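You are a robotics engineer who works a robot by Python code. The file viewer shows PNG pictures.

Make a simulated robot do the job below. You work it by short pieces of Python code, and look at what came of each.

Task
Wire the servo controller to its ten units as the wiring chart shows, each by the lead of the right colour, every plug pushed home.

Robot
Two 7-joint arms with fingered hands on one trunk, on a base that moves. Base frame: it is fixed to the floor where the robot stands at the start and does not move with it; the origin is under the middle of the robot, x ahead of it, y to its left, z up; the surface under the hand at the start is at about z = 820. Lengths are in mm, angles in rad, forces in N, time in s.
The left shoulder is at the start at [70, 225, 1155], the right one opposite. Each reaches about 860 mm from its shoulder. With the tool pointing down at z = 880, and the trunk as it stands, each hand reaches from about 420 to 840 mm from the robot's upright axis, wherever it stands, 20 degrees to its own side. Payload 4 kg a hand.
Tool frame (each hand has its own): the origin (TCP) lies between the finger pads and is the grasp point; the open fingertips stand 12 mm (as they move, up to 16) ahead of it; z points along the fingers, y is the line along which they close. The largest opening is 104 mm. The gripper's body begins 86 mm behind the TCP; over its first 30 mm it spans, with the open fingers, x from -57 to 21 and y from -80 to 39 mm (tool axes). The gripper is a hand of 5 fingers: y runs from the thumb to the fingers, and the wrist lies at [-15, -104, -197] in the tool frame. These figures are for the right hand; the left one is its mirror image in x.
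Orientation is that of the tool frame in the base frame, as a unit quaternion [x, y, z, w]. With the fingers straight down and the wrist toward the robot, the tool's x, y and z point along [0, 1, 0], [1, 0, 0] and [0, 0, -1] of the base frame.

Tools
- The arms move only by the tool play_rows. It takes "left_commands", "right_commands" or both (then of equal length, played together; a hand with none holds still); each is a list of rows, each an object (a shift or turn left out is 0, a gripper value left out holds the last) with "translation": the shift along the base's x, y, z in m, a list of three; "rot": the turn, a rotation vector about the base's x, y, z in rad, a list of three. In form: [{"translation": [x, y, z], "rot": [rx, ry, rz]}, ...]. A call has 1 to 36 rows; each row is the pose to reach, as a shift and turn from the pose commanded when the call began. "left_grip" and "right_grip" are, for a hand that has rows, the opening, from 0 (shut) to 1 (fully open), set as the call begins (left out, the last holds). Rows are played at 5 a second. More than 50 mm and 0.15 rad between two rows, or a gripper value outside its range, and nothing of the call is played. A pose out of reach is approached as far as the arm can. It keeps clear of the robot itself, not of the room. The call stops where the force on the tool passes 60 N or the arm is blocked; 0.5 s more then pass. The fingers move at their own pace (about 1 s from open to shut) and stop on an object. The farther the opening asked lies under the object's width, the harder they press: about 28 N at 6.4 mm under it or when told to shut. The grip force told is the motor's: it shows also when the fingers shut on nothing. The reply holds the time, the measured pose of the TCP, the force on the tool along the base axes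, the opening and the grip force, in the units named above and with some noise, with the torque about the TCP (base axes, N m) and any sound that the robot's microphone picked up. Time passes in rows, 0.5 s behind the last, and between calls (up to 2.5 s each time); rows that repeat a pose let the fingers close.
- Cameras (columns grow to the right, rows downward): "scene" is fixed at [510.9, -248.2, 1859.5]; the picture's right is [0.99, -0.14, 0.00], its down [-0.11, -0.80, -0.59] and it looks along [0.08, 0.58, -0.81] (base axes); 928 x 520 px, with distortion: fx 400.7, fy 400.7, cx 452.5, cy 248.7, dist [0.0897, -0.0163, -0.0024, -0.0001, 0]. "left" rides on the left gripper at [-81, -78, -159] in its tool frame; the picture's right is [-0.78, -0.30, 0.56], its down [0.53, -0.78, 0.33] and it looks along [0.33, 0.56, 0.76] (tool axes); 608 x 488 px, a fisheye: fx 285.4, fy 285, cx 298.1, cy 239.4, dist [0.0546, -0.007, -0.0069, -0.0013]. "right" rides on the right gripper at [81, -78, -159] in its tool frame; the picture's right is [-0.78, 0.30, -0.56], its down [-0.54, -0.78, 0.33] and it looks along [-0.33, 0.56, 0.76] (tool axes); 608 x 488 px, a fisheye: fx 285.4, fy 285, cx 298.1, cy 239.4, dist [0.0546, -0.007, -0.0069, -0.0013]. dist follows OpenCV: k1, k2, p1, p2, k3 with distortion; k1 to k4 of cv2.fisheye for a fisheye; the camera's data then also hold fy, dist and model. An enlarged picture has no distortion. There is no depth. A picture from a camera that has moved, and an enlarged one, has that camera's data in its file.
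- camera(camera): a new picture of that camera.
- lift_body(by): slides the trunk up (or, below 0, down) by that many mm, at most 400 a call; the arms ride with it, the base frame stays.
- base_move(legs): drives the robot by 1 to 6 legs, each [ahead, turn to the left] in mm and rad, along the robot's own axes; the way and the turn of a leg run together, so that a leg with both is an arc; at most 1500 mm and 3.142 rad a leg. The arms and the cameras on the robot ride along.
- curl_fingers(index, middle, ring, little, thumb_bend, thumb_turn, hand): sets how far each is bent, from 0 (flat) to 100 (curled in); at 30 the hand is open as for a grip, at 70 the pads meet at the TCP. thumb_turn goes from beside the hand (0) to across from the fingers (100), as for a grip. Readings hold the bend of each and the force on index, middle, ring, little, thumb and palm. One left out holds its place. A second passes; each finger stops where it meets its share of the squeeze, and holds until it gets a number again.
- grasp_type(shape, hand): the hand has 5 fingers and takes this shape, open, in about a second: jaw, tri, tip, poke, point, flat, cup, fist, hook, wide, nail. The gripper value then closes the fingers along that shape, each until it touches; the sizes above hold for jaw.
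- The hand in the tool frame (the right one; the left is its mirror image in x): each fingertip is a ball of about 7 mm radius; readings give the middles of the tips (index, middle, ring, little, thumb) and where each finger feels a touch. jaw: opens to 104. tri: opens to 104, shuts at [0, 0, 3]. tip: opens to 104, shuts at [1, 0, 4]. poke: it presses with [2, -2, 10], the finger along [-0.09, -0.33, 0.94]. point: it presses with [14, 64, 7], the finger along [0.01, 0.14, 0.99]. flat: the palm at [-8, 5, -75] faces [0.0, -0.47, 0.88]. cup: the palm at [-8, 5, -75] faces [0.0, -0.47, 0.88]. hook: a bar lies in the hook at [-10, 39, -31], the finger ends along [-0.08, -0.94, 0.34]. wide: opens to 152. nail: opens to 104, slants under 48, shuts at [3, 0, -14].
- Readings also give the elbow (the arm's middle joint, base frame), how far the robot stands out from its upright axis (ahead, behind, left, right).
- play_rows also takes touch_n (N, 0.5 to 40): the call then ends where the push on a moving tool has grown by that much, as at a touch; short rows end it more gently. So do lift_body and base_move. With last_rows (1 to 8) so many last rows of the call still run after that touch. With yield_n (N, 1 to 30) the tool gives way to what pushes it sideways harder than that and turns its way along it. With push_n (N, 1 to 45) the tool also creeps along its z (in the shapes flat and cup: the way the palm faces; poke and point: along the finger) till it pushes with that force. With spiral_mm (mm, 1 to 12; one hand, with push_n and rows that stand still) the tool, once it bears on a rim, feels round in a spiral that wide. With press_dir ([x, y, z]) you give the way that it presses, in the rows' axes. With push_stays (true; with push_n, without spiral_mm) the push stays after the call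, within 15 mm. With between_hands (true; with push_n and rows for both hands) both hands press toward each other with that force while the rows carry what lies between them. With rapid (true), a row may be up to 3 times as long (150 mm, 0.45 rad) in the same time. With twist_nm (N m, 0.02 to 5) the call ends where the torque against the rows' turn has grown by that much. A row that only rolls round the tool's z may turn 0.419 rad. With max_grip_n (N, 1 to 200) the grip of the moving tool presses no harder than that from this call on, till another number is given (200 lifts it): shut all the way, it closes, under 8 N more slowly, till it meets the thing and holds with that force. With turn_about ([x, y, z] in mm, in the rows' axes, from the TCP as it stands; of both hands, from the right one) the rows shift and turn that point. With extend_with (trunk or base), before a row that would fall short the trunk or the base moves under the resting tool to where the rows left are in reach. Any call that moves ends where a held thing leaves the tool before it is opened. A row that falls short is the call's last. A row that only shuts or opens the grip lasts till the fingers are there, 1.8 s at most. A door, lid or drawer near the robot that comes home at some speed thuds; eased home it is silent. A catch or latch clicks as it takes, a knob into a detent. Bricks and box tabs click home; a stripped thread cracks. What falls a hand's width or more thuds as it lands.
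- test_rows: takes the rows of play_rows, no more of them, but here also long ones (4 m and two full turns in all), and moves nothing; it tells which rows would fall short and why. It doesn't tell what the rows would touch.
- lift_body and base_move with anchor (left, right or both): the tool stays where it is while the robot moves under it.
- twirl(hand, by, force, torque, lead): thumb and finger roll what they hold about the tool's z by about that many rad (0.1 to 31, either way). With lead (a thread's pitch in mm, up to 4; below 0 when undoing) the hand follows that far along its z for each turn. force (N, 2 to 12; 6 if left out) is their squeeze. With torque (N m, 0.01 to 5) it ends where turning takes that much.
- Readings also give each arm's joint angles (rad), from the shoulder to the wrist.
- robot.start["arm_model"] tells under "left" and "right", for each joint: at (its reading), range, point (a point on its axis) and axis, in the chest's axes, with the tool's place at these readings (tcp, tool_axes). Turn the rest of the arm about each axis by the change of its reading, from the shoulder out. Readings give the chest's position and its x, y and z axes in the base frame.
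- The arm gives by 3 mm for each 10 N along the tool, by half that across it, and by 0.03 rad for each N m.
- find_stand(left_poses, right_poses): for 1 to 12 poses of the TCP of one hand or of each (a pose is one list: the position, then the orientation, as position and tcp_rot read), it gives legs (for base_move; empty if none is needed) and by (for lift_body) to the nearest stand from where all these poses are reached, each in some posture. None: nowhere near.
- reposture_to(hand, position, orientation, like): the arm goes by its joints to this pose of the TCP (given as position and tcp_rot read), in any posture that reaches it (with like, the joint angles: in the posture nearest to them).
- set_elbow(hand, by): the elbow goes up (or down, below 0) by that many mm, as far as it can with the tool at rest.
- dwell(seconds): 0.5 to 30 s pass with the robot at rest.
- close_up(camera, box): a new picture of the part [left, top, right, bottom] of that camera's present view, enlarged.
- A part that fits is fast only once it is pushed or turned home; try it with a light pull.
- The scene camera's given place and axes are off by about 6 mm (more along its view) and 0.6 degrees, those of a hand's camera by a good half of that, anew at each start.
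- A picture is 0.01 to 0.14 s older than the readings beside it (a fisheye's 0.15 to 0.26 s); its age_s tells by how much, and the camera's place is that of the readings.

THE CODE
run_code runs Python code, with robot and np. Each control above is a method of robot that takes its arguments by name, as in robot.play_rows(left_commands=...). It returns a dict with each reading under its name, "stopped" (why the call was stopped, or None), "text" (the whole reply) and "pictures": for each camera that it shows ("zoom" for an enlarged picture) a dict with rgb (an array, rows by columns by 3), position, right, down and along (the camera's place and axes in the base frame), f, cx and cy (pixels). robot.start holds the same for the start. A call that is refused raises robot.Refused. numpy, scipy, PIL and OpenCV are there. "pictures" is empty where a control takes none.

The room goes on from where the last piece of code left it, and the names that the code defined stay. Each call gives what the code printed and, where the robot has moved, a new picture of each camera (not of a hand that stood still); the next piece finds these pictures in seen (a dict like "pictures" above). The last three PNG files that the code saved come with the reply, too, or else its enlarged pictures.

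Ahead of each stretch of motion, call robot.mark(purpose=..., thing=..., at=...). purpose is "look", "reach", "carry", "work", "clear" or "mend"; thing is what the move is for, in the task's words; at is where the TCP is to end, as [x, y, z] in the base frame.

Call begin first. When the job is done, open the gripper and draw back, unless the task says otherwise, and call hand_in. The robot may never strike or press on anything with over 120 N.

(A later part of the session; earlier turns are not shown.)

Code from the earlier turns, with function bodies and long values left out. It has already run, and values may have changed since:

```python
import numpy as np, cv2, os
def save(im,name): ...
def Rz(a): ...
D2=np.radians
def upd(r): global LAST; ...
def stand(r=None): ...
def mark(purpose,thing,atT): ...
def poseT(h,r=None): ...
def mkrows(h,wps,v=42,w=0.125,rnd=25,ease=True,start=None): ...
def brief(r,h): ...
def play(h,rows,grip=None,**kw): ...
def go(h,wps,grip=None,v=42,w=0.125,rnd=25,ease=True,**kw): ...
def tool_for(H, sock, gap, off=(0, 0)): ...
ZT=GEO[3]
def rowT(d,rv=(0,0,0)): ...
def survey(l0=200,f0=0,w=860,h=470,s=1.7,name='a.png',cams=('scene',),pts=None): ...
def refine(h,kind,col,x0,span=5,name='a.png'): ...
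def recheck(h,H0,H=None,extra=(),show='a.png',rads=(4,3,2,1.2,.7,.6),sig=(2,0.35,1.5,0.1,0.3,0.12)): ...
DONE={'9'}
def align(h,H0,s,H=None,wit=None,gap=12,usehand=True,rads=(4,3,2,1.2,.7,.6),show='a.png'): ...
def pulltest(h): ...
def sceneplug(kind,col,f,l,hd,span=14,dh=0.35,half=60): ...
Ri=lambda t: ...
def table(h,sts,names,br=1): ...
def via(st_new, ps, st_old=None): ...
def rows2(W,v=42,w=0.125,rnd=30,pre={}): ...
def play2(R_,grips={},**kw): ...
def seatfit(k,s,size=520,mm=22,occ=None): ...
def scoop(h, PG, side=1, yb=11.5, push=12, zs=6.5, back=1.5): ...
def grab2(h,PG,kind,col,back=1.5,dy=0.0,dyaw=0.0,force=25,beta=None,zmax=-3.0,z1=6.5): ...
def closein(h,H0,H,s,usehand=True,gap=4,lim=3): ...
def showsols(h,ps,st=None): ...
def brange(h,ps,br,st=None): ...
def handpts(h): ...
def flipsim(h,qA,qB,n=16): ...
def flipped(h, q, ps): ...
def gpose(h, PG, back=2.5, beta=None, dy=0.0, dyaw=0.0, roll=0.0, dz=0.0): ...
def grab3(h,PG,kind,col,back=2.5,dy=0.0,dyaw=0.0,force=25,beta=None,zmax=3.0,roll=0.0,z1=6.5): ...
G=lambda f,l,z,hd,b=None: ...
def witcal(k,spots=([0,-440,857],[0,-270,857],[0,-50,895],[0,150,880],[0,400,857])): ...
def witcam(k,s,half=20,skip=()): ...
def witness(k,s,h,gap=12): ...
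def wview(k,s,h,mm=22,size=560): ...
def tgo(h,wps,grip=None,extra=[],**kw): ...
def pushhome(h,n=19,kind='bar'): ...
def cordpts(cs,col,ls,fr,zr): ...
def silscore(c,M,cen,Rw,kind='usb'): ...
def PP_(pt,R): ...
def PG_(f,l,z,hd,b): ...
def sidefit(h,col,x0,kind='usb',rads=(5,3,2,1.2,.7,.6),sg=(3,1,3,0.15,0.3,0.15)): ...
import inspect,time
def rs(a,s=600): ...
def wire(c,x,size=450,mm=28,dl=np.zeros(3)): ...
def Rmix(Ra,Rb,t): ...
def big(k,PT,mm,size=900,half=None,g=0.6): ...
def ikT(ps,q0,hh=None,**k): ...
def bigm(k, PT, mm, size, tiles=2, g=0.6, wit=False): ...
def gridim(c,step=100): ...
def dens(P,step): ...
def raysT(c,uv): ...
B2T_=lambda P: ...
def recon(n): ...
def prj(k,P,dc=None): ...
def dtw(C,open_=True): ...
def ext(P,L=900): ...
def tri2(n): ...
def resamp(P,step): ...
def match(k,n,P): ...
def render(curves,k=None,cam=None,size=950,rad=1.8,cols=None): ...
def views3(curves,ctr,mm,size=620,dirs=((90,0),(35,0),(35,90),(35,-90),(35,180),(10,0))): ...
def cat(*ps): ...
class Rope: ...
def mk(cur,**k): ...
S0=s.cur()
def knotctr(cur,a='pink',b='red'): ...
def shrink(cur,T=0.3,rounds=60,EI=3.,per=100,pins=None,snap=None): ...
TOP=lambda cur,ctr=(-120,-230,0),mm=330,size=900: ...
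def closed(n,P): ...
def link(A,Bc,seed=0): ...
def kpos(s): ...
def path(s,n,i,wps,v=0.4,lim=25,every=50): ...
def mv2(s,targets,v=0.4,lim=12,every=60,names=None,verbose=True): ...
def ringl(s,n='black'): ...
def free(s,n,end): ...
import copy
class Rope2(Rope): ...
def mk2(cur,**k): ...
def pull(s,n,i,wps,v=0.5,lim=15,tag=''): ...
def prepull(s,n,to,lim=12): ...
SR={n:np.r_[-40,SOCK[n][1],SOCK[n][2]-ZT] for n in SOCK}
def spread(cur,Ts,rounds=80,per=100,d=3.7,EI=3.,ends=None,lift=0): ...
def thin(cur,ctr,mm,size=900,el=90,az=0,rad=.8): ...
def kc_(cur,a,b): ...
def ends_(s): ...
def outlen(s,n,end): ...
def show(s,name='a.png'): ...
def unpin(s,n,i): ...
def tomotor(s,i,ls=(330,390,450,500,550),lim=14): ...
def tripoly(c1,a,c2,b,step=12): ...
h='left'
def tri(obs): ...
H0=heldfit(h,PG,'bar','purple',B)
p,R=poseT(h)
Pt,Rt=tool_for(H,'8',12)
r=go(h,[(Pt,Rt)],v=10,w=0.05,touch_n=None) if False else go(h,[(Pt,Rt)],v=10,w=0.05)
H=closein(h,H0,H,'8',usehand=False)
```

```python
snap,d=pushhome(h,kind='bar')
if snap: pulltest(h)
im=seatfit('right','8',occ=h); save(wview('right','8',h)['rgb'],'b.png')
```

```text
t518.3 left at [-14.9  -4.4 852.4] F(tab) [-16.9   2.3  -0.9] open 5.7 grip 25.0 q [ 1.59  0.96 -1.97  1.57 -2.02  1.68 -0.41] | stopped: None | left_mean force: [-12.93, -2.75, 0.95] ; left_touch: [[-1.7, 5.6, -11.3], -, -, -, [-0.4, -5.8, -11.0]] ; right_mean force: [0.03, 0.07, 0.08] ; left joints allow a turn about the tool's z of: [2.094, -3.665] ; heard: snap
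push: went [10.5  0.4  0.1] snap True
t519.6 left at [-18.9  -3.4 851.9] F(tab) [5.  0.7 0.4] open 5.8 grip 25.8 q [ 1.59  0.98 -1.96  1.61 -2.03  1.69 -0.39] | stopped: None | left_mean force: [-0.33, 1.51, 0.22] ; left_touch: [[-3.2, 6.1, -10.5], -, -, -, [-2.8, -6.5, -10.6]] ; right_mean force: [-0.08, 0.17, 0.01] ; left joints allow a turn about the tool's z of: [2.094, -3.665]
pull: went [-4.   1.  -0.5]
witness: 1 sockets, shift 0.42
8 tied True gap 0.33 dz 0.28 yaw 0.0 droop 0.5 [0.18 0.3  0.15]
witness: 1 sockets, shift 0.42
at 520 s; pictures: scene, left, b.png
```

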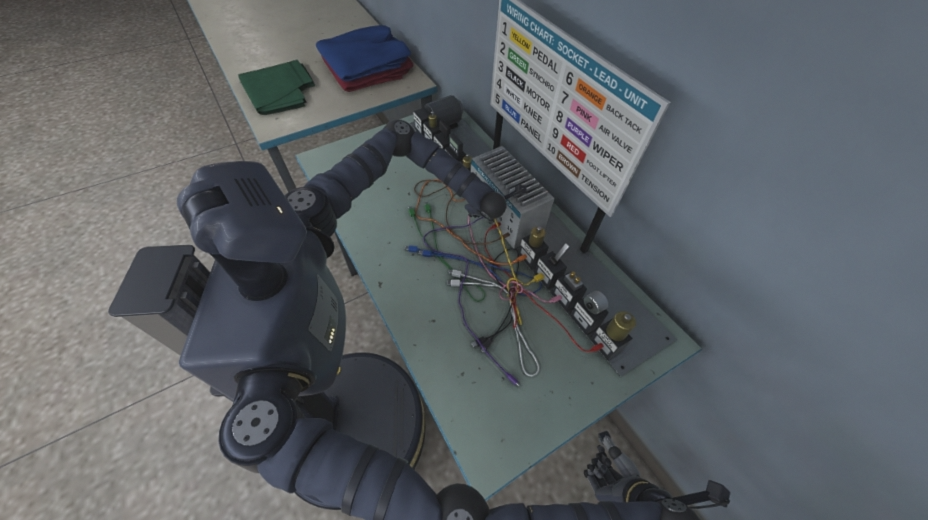

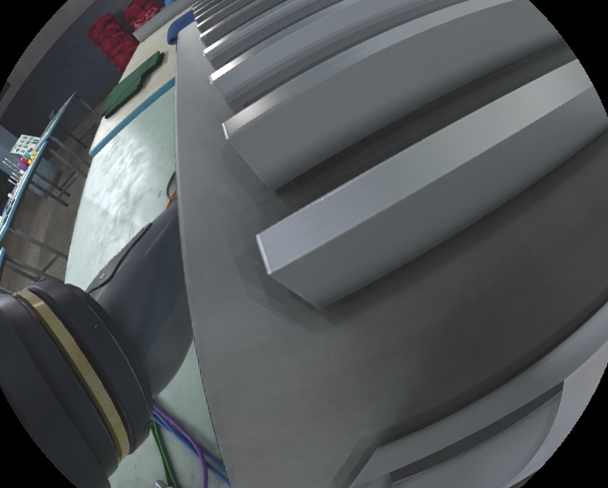

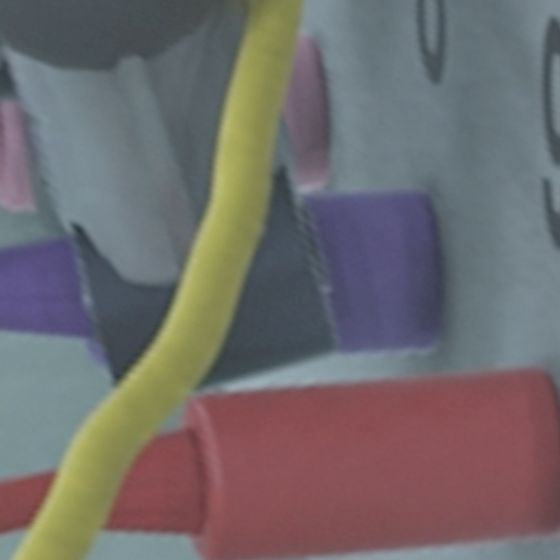

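```python
PG,im=sceneplug('bar','purple',-245,-475,D2(-77)); gp=gpose(h,PG,3.5); print(brange(h,gp,1))
p,R=poseT(h); mark('clear','purple plug in socket 8',p+[-75,0,40])
rows=[rowT([0.5,0,0])]*2+[rowT(d) for d in ([0,0,4],[-1,0,12],[-5,0,22],[-20,0,29],[-45,0,34],[-75,0,42])]
r=play(h,rows,grip=16/104); DONE.add('8')
mark('reach','second purple plug',gp[0])
r=tgo(h,[G(-150,-110,ZT+115,-25),G(-215,-330,ZT+115,-65),(gp[0]+[0,10,75],gp[1]),(gp[0]+[0,0,26],gp[1])],grip=21/104,v=40)
PG=refine(h,'bar','purple',PG); im=seatfit('right','8')
```

```text
purple score 0.99 [-245.  -474.3  825. ] hd -75.9 pitch 1.9 roll 0.0
-20 q5 -2.72 q6  1.76 q7 -0.92 |  20 q5 -2.21 q6  1.44 q7 -0.53 |  60 q5 -1.80 q6  0.99 q7 -0.31
t523.1 left at [-95.4  -6.4 894.7] F(tab) [-0.1  0.9 -0.7] open 15.4 grip 0.0 q [ 1.66  1.1  -1.92  1.95 -1.99  1.87 -0.23] | stopped: None | left joints allow a turn about the tool's z of: [2.269, -3.665]
t526.9 left at [-245.6 -468.7  837.2] F(tab) [-0.3  0.1 -0.3] open 21.1 grip 0.0 q [ 1.59 -0.03 -2.01  1.59 -2.19  1.48 -0.56] | stopped: None | left joints allow a turn about the tool's z of: [1.222, -4.363]
purple score 0.86 [-245.8 -474.6  825.6] hd -77.3 pitch 1.6 roll -0.0
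in tool [-3.1 -1.4 12.9]
witness: 3 sockets, shift 0.08
8 tied True gap 0.07 dz 0.08 yaw 0.5 droop 0.1 [0.16 0.3  0.13]
at 527 s; pictures: scene, left, a.png
```

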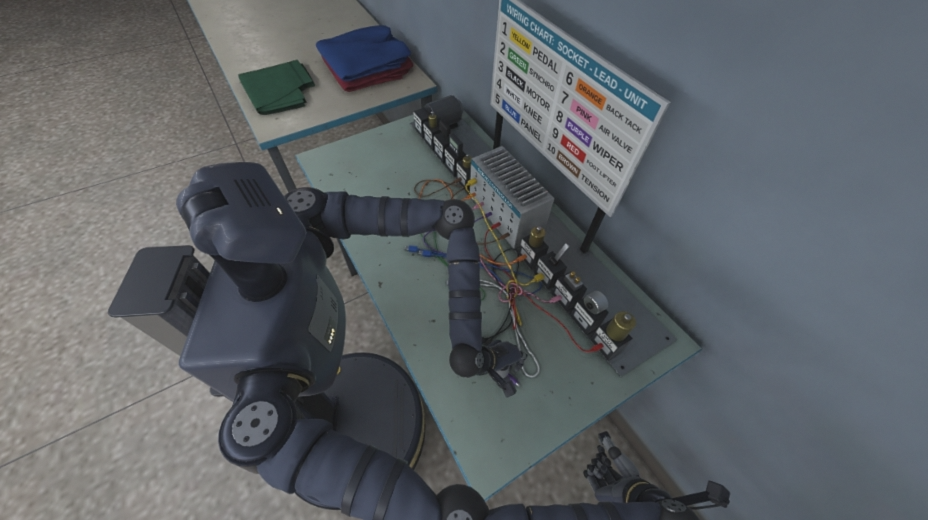

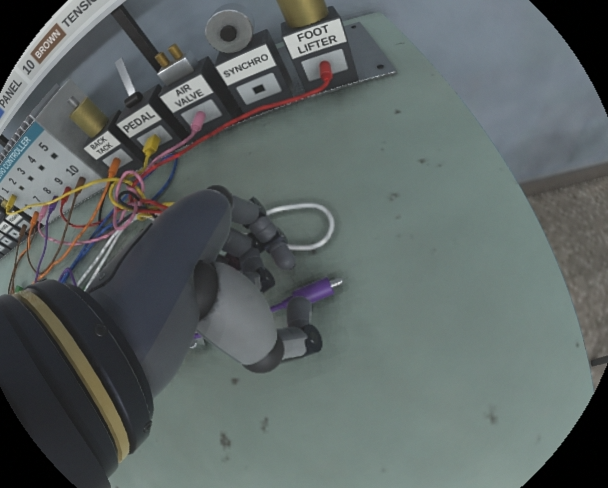

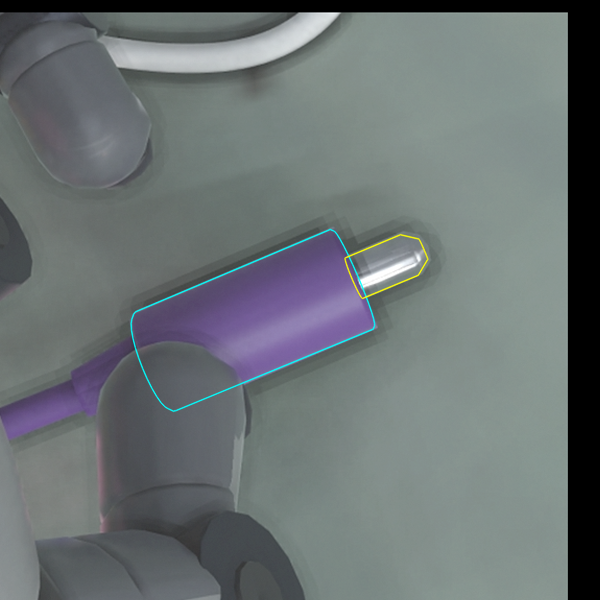

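```python
H0=grab3(h,PG,'bar','purple',back=3.0)
if H0 is not None:
    p,R=poseT(h); Pt,Rt=tool_for(H0,'WIPER',16); mark('carry','purple plug to the wiper',Pt)
    r=tgo(h,[(p+[0,0,40],R),G(-215,-400,ZT+200,-70),G(-140,-100,ZT+270,-45),G(-130,150,ZT+260,-25)],v=42)
    r=tgo(h,[G(-135,400,ZT+170,-8),(Pt+[-70,15,50],Rt),(Pt+[-25,0,5],Rt),(Pt,Rt)],v=38)
    H=recheck(h,H0,show='b.png'); H=align(h,H0,'WIPER',H,gap=16)
```

```text
t530.1 left at [-247.2 -472.1  813.7] F(tab) [0.1 0.3 0.6] open 21.4 grip 0.1 q [ 1.51 -0.02 -2.    1.56 -2.26  1.48 -0.58] | stopped: stopped in row 12 (left hand): the force on the tool changed by as much as was asked; the commanded pose now lies on the row's line, as far along as the tool got | left_touch: [-, -, -, -, [2.3, -21.3, -6.6]] ; left joints allow a turn about the tool's z of: [2.793, -4.887] ; stopped in row 12 (left hand): the force on the tool changed by as much as was asked; the commanded pose now lies on the row's line, as far along as the tool got
height over plan 0.7
t532.0 left at [-247.5 -473.4  812.5] F(tab) [0.2 0.6 3.2] open 7.2 grip 23.6 q [ 1.51 -0.03 -2.    1.56 -2.26  1.48 -0.58] | stopped: None | left_mean force: [0.11, -0.17, 1.71] ; left_touch: [[-6.8, 5.1, -14.5], -, -, -, [-2.8, -8.2, -15.1]] ; right_mean force: [-0.01, -0.19, -0.1] ; left joints allow a turn about the tool's z of: [2.793, -4.887]
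[-9.3, 9.2, -14.0] [-0.9, -11.7, -16.0] [14.4, 0.0, 0.1, 0.0, 17.1, 0.0]
purple score 0.97 [-247.1 -477.5  825.7] hd -94.2 pitch 0.6 roll -0.0
in hand: centre [ -7.62  -1.02 -12.28] pinch in plug [-3.  -1.1  1.9] yaw pitch roll [-17.1   0.7  -0. ] sd [0.19 0.22 0.4 ] [0.5 0.9 0.1]
NOT GOING: left hand would fall short: row 18, 19, 20, 21 (row 18: joint 1, 3, 6 at its end (1 is at the shoulder); short by 7.0 mm and 0.017 rad; another posture of the arm reaches the last pose; with extend_with the robot looks for a place from which the rows are in reach)
left fingertips at the last pose, as now bent (base frame): [[576.0, 690.0, 1091.0], [552.0, 679.0, 1131.0], [534.0, 678.0, 1133.0], [521.0, 678.0, 1135.0], [572.0, 669.0, 1093.0]]
NOT GOING: left hand would fall short: row 14 (row 14: joint 4 at its end (1 is at the shoulder); short by 13.0 mm and 0.017 rad; another posture of the arm reaches the last pose; with extend_with the robot looks for a place from which the rows are in reach)
left fingertips at the last pose, as now bent (base frame): [[546.0, 985.0, 855.0], [535.0, 961.0, 894.0], [522.0, 948.0, 897.0], [513.0, 939.0, 898.0], [557.0, 967.0, 857.0]]
in hand: centre [ -8.04  -1.48 -13.07] pinch in plug [-3.3 -0.7  0.9] yaw pitch roll [-15.9   3.   -0. ] sd [0.18 0.2  0.35] [0.6 1.4 0.1]
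witness: 2 sockets, shift 0.28
in hand [ -8.1  -1.6 -13.3] ypr [-15.8   3.1  -0. ] delta [0. 0. 0.] sd [0.6 1.4 0.1] [1. 1. 1.]
tip depth -247.5 left -935.1 up -30.0 | yaw -57.2 pitch -2.7 roll -0.0
at 532 s; pictures: scene, left, b.png, a.png
```

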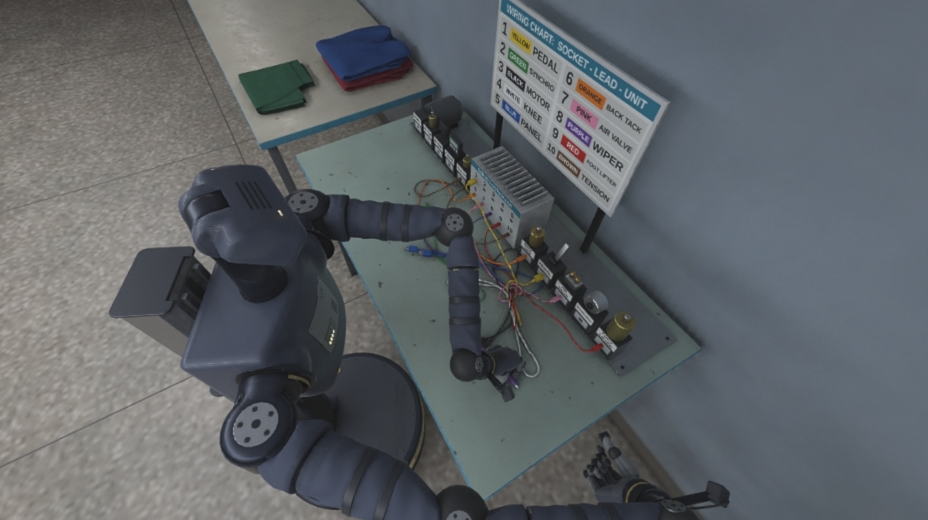

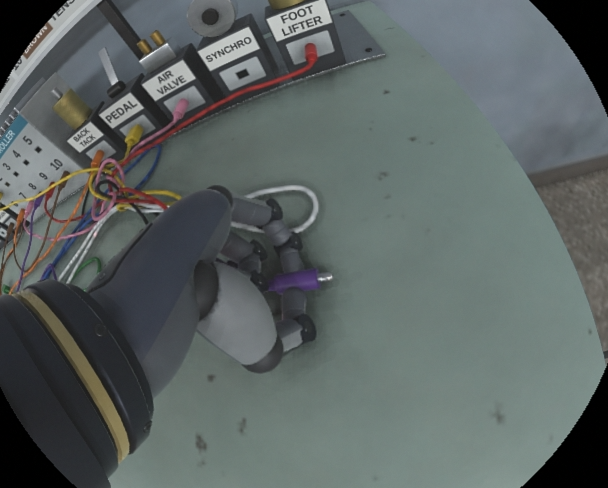

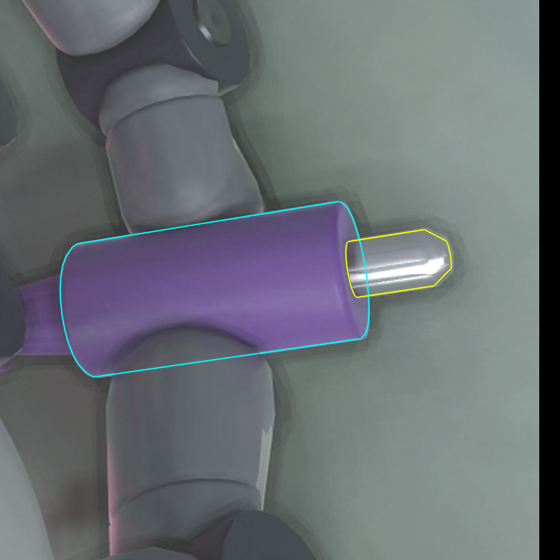

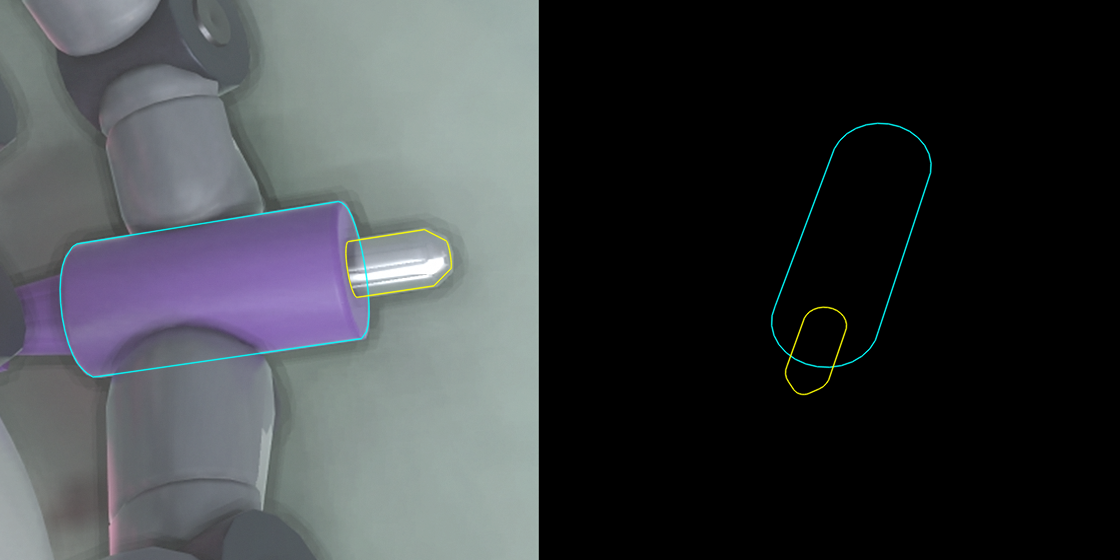

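```python
p,R=poseT(h); mark('mend','second purple plug: grip anew',p+[-28,5,0])
r=play(h,[rowT(d) for d in ([-2,0,3],[-12,2,4],[-23,4,3],[-28,5,1])])
r=play(h,[rowT([0,0,z]) for z in (0,1,4,7)],grip=21/104)
PG=refine(h,'bar','purple',np.r_[-275.1,-472.5,825,D2(-94),0,0])
tg_,Rg=gpose(h,PG,3.0); r=go(h,[(tg_+[0,0,8],Rg)],v=6,w=0.1)
H0=grab3(h,PG,'bar','purple',back=3.0)
```

```text
t533.5 left at [-274.3 -468.6  813.6] F(tab) [0.6 0.9 1.9] open 6.3 grip 12.5 q [ 1.46 -0.03 -1.95  1.62 -2.31  1.57 -0.55] | stopped: None | left_touch: [[-3.3, 6.6, -13.0], -, -, -, [-2.9, -8.1, -15.7]] ; left joints allow a turn about the tool's z of: [1.047, -4.712]
t535.4 left at [-276.  -467.8  820.2] F(tab) [ 0.2 -0.5  0.8] open 22.6 grip 0.1 q [ 1.47 -0.03 -1.94  1.63 -2.3   1.58 -0.55] | stopped: None | left joints allow a turn about the tool's z of: [2.793, -4.712]
purple score 0.99 [-274.4 -472.   825.4] hd -77.3 pitch -0.4 roll 0.0
in tool [-5.9 -0.  -4.5]
t536.1 left at [-274.5 -470.2  821.2] F(tab) [-0.4 -0.7  0.6] open 21.9 grip 0.0 q [ 1.48 -0.03 -1.94  1.62 -2.29  1.58 -0.57] | stopped: None | left joints allow a turn about the tool's z of: [1.222, -4.712]
t537.9 left at [-276.1 -468.1  814.5] F(tab) [-0.1 -0.6  0.7] open 22.0 grip 0.0 q [ 1.46 -0.03 -1.95  1.62 -2.31  1.57 -0.55] | stopped: stopped in row 6 (left hand): the force on the tool changed by as much as was asked; the commanded pose now lies on the row's line, as far along as the tool got | left_touch: [[1.3, 12.4, -6.7], -, -, -, -] ; left joints allow a turn about the tool's z of: [1.047, -4.712] ; stopped in row 6 (left hand): the force on the tool changed by as much as was asked; the commanded pose now lies on the row's line, as far along as the tool got
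height over plan 1.5
t540.2 left at [-275.  -467.9  812.8] F(tab) [ 0.7 -0.5  2.9] open 6.7 grip 24.9 q [ 1.46 -0.03 -1.95  1.62 -2.31  1.56 -0.55] | stopped: None | left_mean force: [0.18, -0.14, 3.21] ; left_touch: [[-2.2, 5.7, -13.4], -, -, -, [-2.8, -7.6, -13.3]] ; right_mean force: [0.03, -0.03, 0.01] ; left joints allow a turn about the tool's z of: [1.047, -4.712]
[-3.7, 9.3, -13.5] [-2.3, -11.3, -16.4] [22.8, 0.0, 0.0, 0.1, 21.7, 0.1]
purple score 0.90 [-275.3 -472.   825.4] hd -81.6 pitch -0.9 roll 0.0
in hand: centre [ -7.37  -1.41 -11.06] pinch in plug [-5.2  0.1  2.6] yaw pitch roll [-3.7  0.   0.1] sd [0.17 0.21 0.36] [0.5 0.9 0.1]
at 540 s; pictures: scene, left, a.png
```

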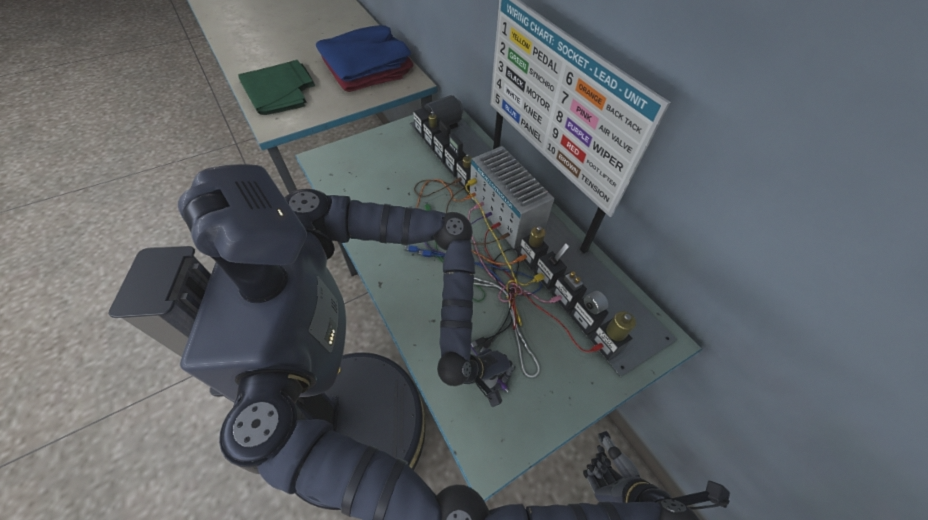

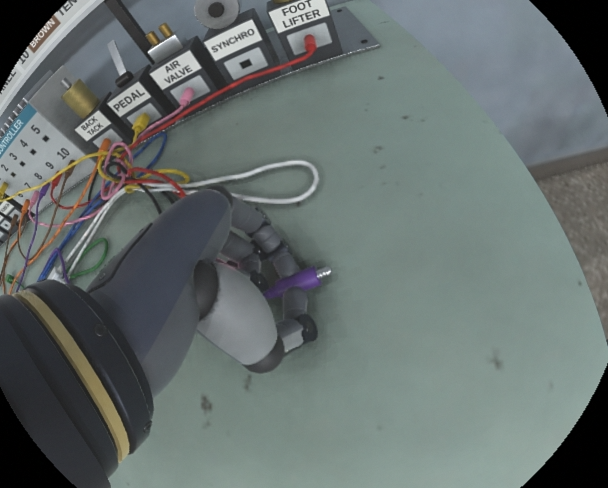

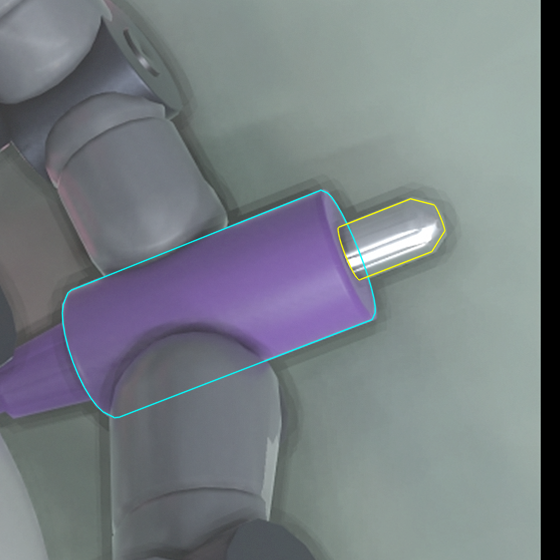

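```python
def chk(h,wps,v=60,w=0.2):
    while True:
        rows=mkrows(h,wps,v=v,w=w)
        if len(rows)<=36: break
        v*=1.3; w*=1.3
    t=robot.test_rows(**{h+'_commands':rows})['text']; ok='every row is in reach' in t
    if not ok: print(len(rows),t.split('\n')[0][:300])
    return ok
p,R=poseT(h); Pt,Rt=tool_for(H0,'WIPER',16)
W1=[(p+[0,0,40],R),G(-225,-400,ZT+170,-72),G(-135,-100,ZT+200,-58),G(-125,150,ZT+195,-42),G(-135,390,ZT+140,-12),(Pt+[-70,10,45],Rt),(Pt+[-25,0,5],Rt),(Pt,Rt)]
if chk(h,W1+[tool_for(H0,'WIPER',-16)]):
    mark('carry','purple plug to the wiper',Pt); print(len(mkrows(h,W1,v=44)))
    r=tgo(h,W1,v=44)
    if r: H=recheck(h,H0,show='b.png'); H=align(h,H0,'WIPER',H,gap=16)
```

```text
29
t546.5 left at [-40.7 433.6 843.9] F(tab) [-0.1 -0.9 -0.3] open 5.6 grip 11.5 q [ 1.85  1.67 -2.23  1.19 -2.2   1.11 -1.14] | stopped: None | left_touch: [[-2.8, 5.2, -13.0], -, -, -, [-2.5, -7.7, -13.7]] ; left joints allow a turn about the tool's z of: [1.047, -0.873]
in hand: centre [-8.87 -1.56 -9.23] pinch in plug [-6.8 -0.5  4.5] yaw pitch roll [-8.7 -4.1  0.1] sd [0.18 0.22 0.4 ] [0.8 1.4 0.1]
witness: 3 sockets, shift 0.38
in hand [-9.  -1.8 -9.6] ypr [-10.   -7.1   0.1] delta [-0.6  0.3  1.2] sd [0.6 0.6 0.1] [0.2 1.  0.5]
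tip depth -15.8 left -3.4 up 2.9 | yaw -6.1 pitch 7.0 roll 0.0
at 547 s; pictures: scene, left, b.png, a.png
```

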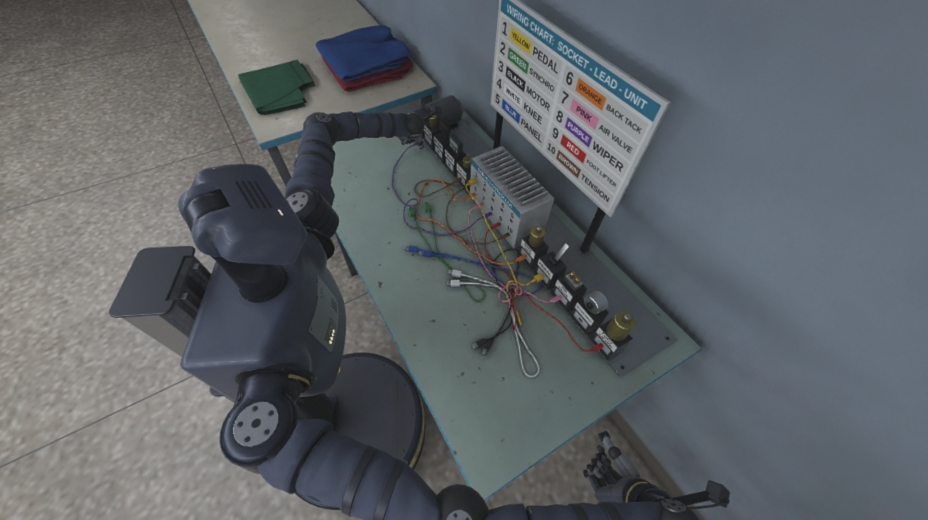

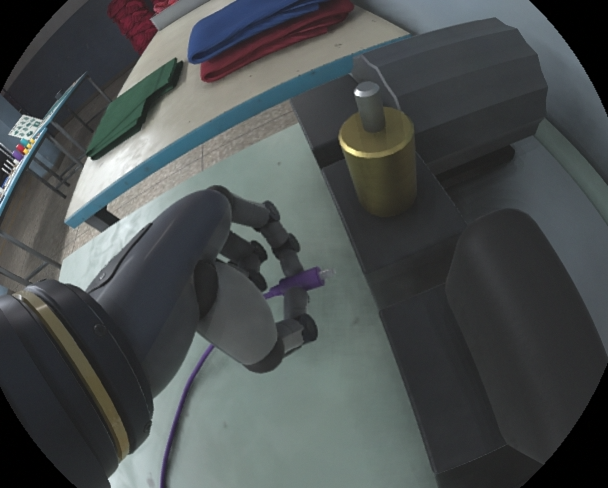

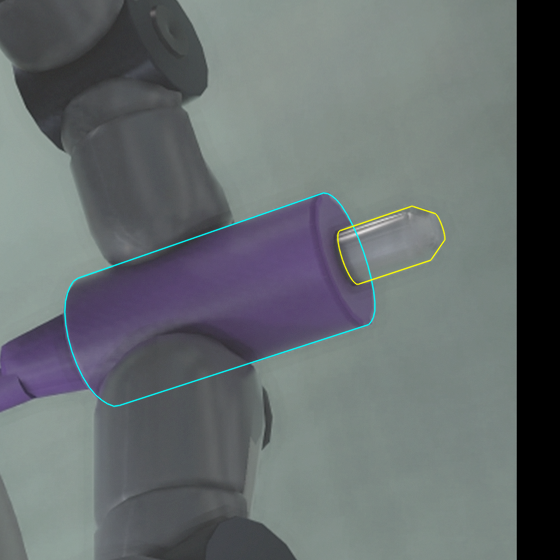

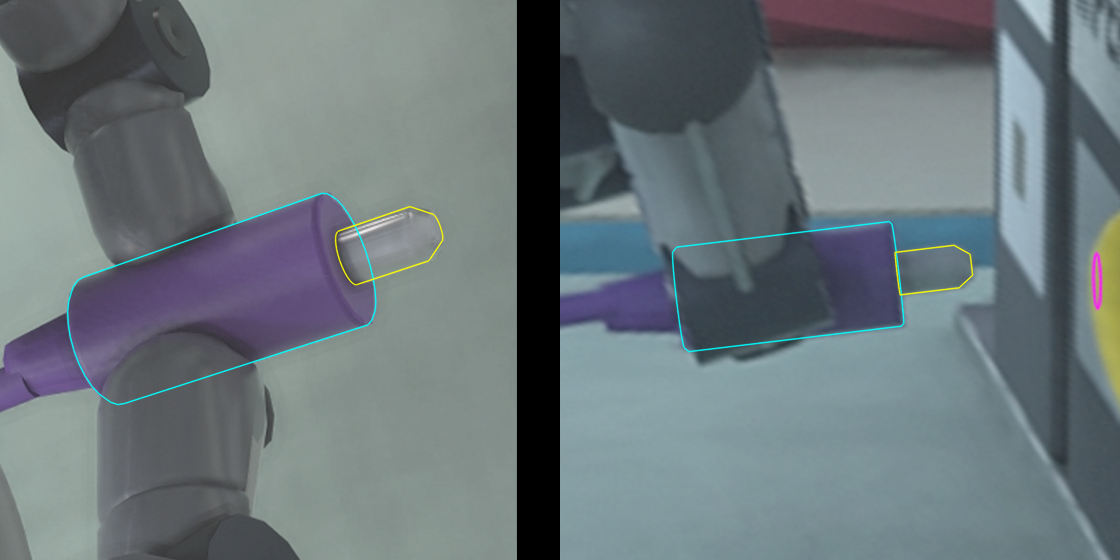

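```python
H0=dict(H0,x=H['x'].copy())
Pt,Rt=tool_for(H,'WIPER',10); r=go(h,[(Pt,Rt)],v=6,w=0.06)
H=align(h,H0,'WIPER',H,gap=10,show='c.png')
H=closein(h,H0,H,'WIPER',usehand=True)
```

```text
t548.2 left at [-37.  435.3 842.5] F(tab) [ 0.1 -0.7 -0.3] open 5.7 grip 11.0 q [ 1.79  1.51 -2.28  0.99 -1.99  1.18 -1.19] | stopped: None | left_touch: [[-3.9, 5.5, -13.6], -, -, -, [-1.8, -7.5, -14.0]] ; left joints allow a turn about the tool's z of: [1.222, -0.524]
witness: 3 sockets, shift 0.44
in hand [-8.4 -1.7 -9.7] ypr [-4.8 -4.   0.1] delta [0.5 0.1 0.7] sd [0.4 0.4 0.1] [0.2 1.  0.4]
tip depth -10.2 left 3.4 up -3.6 | yaw 5.0 pitch -3.1 roll -0.7
t549.6 left at [-28.8 434.3 845.4] F(tab) [ 0.2 -0.1 -0.8] open 5.7 grip 11.2 q [ 1.81  1.56 -2.26  1.05 -2.07  1.12 -1.2 ] | stopped: None | left_touch: [[-4.1, 4.9, -12.7], -, -, -, [-2.9, -7.6, -13.6]] ; left joints allow a turn about the tool's z of: [1.047, -0.698]
witness: 3 sockets, shift 0.25
in hand [-8.1 -1.5 -9.2] ypr [-4.3 -3.7  0.1] delta [-0.3 -0.   0.1] sd [0.4 0.5 0.1] [0.2 1.  0.4]
tip depth -2.8 left 0.1 up -0.3 | yaw 1.0 pitch -0.5 roll -0.2
t551.6 left at [-23.3 433.7 845.2] F(tab) [-1.8 -1.8 -0.6] open 5.7 grip 19.4 q [ 1.8   1.55 -2.26  1.04 -2.07  1.09 -1.21] | stopped: stopped in row 7 (left hand): the force on the tool changed by as much as was asked; the commanded pose now lies on the row's line, as far along as the tool got | left_touch: [[-5.0, 3.8, -11.8], -, -, -, [-5.0, -7.2, -13.3]] ; left joints allow a turn about the tool's z of: [1.047, -0.698] ; stopped in row 7 (left hand): the force on the tool changed by as much as was asked; the commanded pose now lies on the row's line, as far along as the tool got
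tip depth 2.1 left -1.2 up -0.5 | yaw -0.4 pitch 0.2 roll 0.0
witness: 3 sockets, shift 0.32
at 552 s; pictures: scene, left, c.png, a.png, b.png
```

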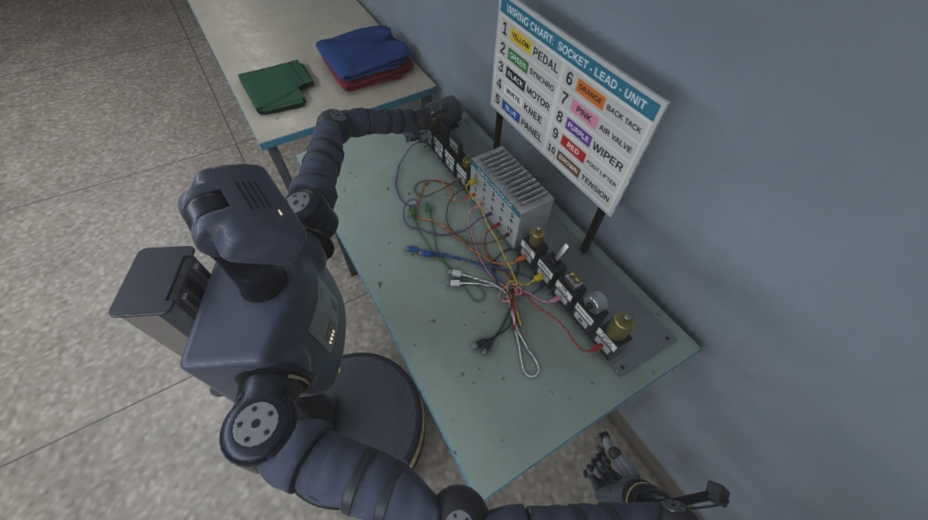

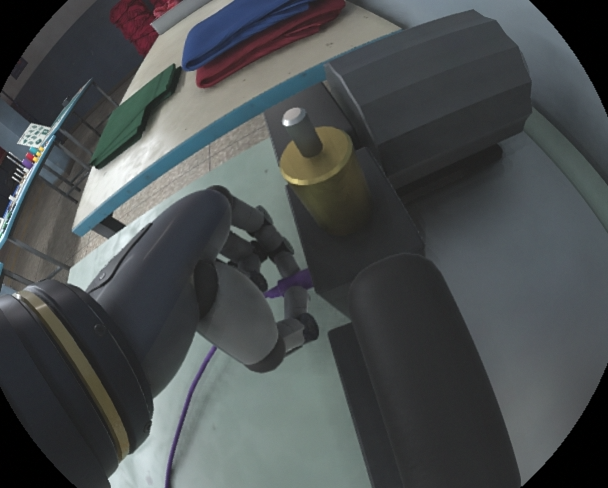

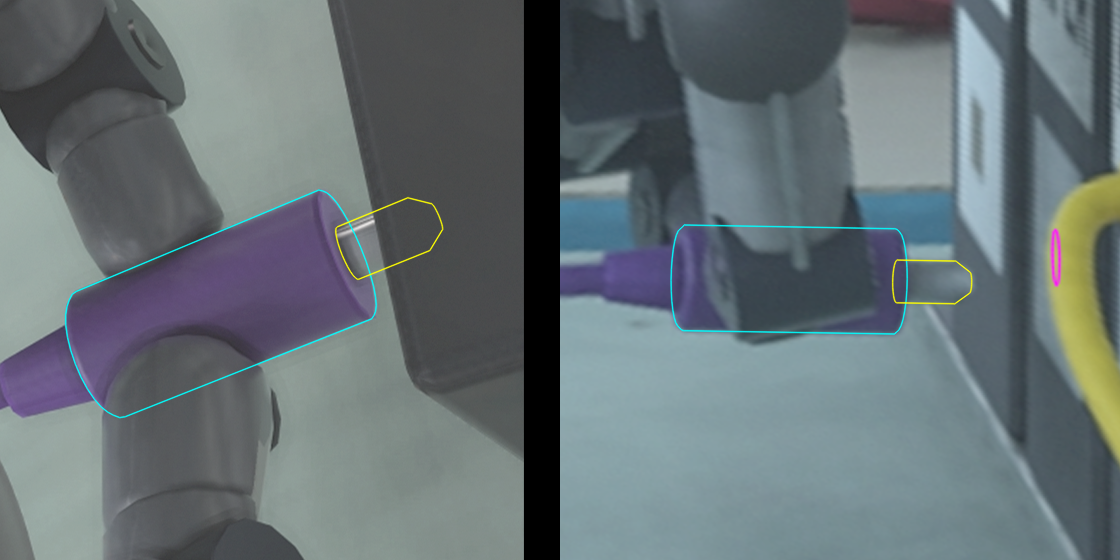

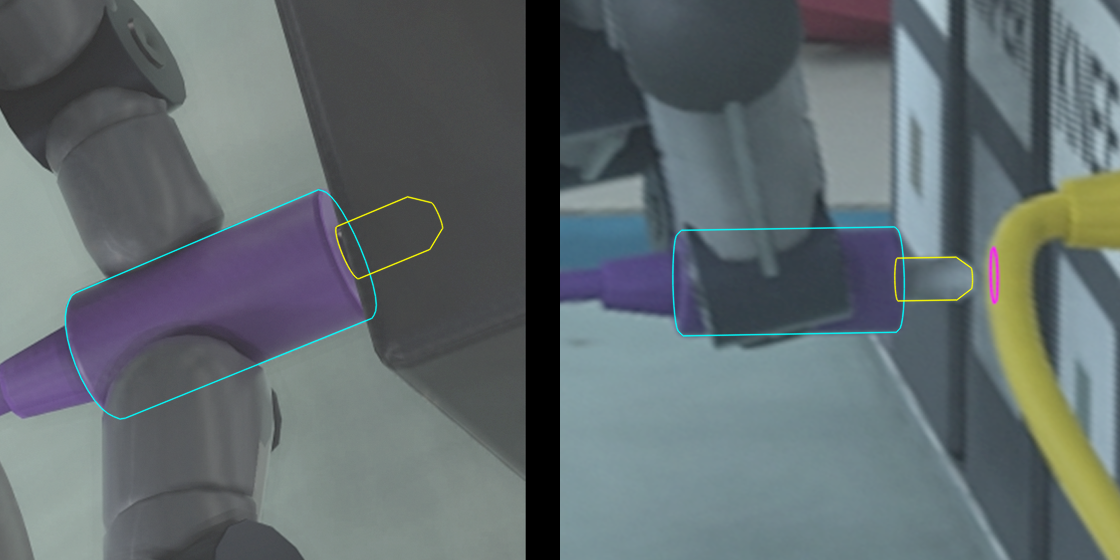

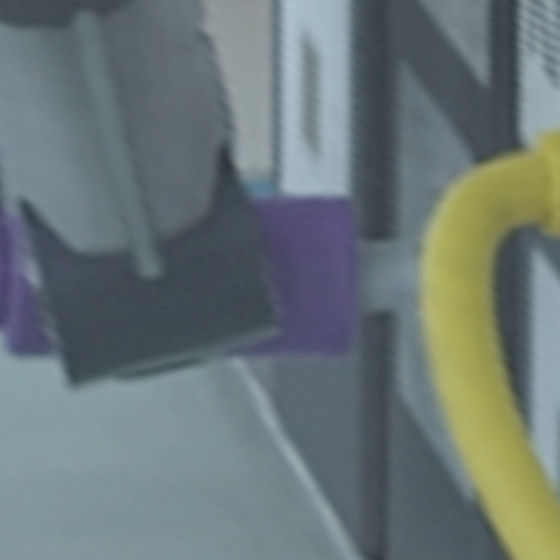

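```python
snap,d=pushhome(h,kind='bar')
if snap: pulltest(h)
save(wview('right','WIPER',h)['rgb'],'b.png')
try: im=seatfit('right','WIPER',occ=h)
except Exception as e: print(e)
```

```text
t554.0 left at [-13.  436.1 845. ] F(tab) [-17.9  -3.8   0.5] open 5.7 grip 25.0 q [ 1.74  1.48 -2.27  0.95 -1.98  1.05 -1.22] | stopped: None | left_mean force: [-12.5, -8.9, -0.71] ; left_touch: [[-2.2, 3.5, -12.0], -, -, -, [-1.4, -6.8, -14.2]] ; right_mean force: [0.04, 0.0, -0.22] ; left joints allow a turn about the tool's z of: [1.047, -0.524] ; heard: snap
push: went [10.3  2.4 -0.2] snap True
t555.4 left at [-14.9 433.  844.7] F(tab) [ 6.1 -0.3 -0.4] open 4.9 grip 24.8 q [ 1.77  1.53 -2.25  1.01 -2.04  1.08 -1.22] | stopped: None | left_mean force: [0.81, 0.66, -0.6] ; left_touch: [[-2.6, 5.0, -12.6], -, -, -, [-3.3, -7.2, -13.9]] ; right_mean force: [-0.03, -0.03, 0.07] ; left joints allow a turn about the tool's z of: [1.047, -0.524]
pull: went [-1.9 -3.1 -0.3]
witness: stored pose only
witness: stored pose only
WIPER tied True gap 1.99 dz 0.92 yaw 0.1 droop -0.1 [0.26 0.3  0.19]
at 555 s; pictures: scene, left, b.png
```

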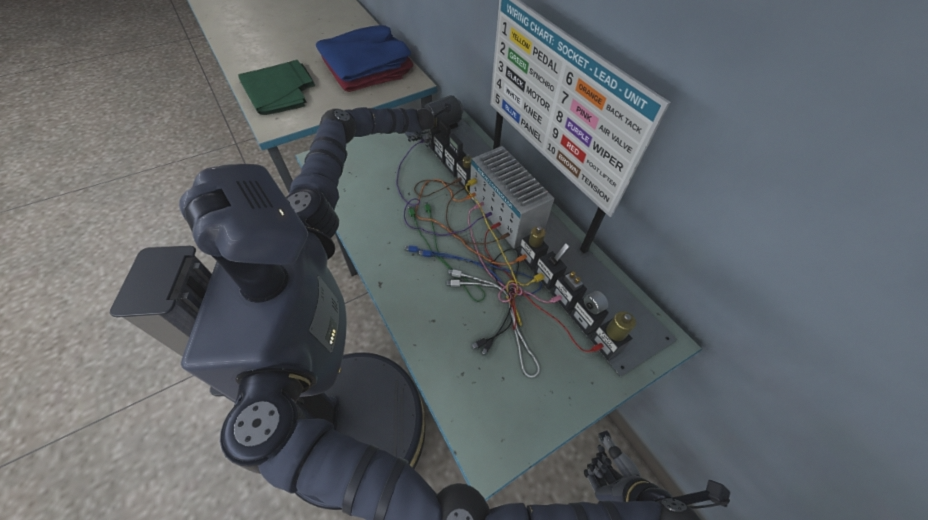

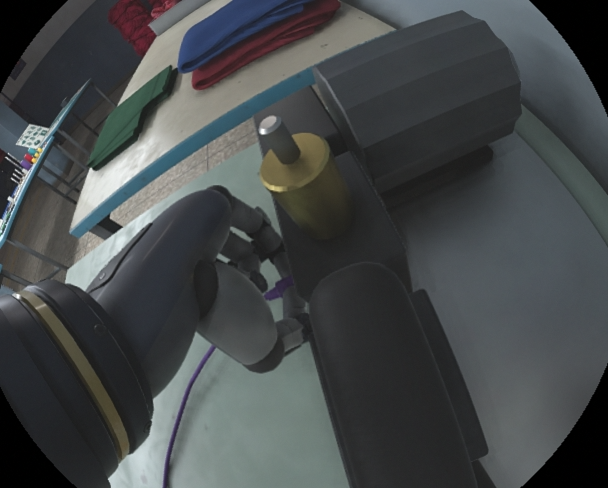

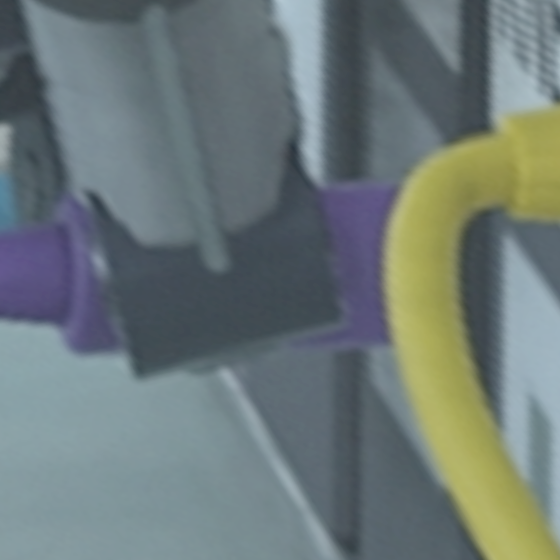

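```python
t=time.time()
def seq(cur,mu=1.0,EI=20,white=True):
    s=mk2(cur,mu=mu,EI=EI)
    if 'blue' in cur: pull(s,'blue',0,[(-160,-70,120),SR['5']],v=1); pull(s,'blue',-1,[(-170,150,80),SR['PANEL']],v=.8)
    if 'white' in cur: pull(s,'white',-1,[(-180,-120,90),SR['4']],v=.8); pull(s,'white',0,[(-170,0,80),(-100,300,60),SR['KNEE']],v=.8)
    return s
s=seq({n:S0[n] for n in S0 if n!='blue'}); sNB=copy.deepcopy(s)
pull(s,'black',0,[(-220,-250,80),(-150,-80,120),SR['3']],v=.7); pull(s,'black',-1,[(-220,-250,80),(-150,0,100),(-110,250,60)],v=.7); tomotor(s,-1); show(s,'a.png'); print(time.time()-t)
```

```text
white[-1] -> [-40. -54. 109.]  max 2.1 last 0.7 | knot [-111. -244.   11.] pen 0.1 | wh -0.0/0.6
 white[0] -> [-40. 351.  38.]  max 2.0 last 1.0 | knot [-108. -236.   12.] pen 0.1 | re 0.0/0.6 wh 0.8/0.0
 black[0] -> [-40.  -4. 109.]  max 1.5 last 1.4 | knot [ -97. -208.   22.] pen 0.0 | re 0.0/0.6 bl 1.3/-0.0
 black[-1] -> [-110.  250.   60.]  max 1.4 last 0.8 | knot [ -96. -204.   33.] pen 0.0 | bl 0.1/0.7
 black[-1] -> [-70. 330.  45.]  max 1.4 last 1.4 | knot [ -95. -209.   15.] pen 0.1 | bl 0.1/1.9
 black[-1] -> [-70. 390.  45.]  max 2.1 last 1.9 | knot [ -85. -181.   14.] pen 0.1 | pi -0.0/1.2 bl 0.2/1.6
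 black[-1] -> [-70. 450.  45.]  max 3.7 last 3.7 | knot [ -72. -161.   23.] pen 0.1 | pi -0.0/2.1 re 0.0/0.6 ye 0.0/0.5 bl 0.4/3.5
 black[-1] -> [-70. 500.  45.]  max 6.6 last 6.6 | knot [ -62. -148.   31.] pen 0.2 | pi -0.0/3.2 re 0.0/0.7 ye 0.1/0.8 bl 0.6/8.0
 black[-1] -> [-70. 550.  45.]  max 10.3 last 10.3 | knot [ -52. -134.   40.] pen 0.3 | pi -0.0/6.0 re -0.1/1.6 ye 0.1/2.4 bl 1.0/11.9
   ring -138
42.991180181503296
at 555 s; pictures: a.png
```

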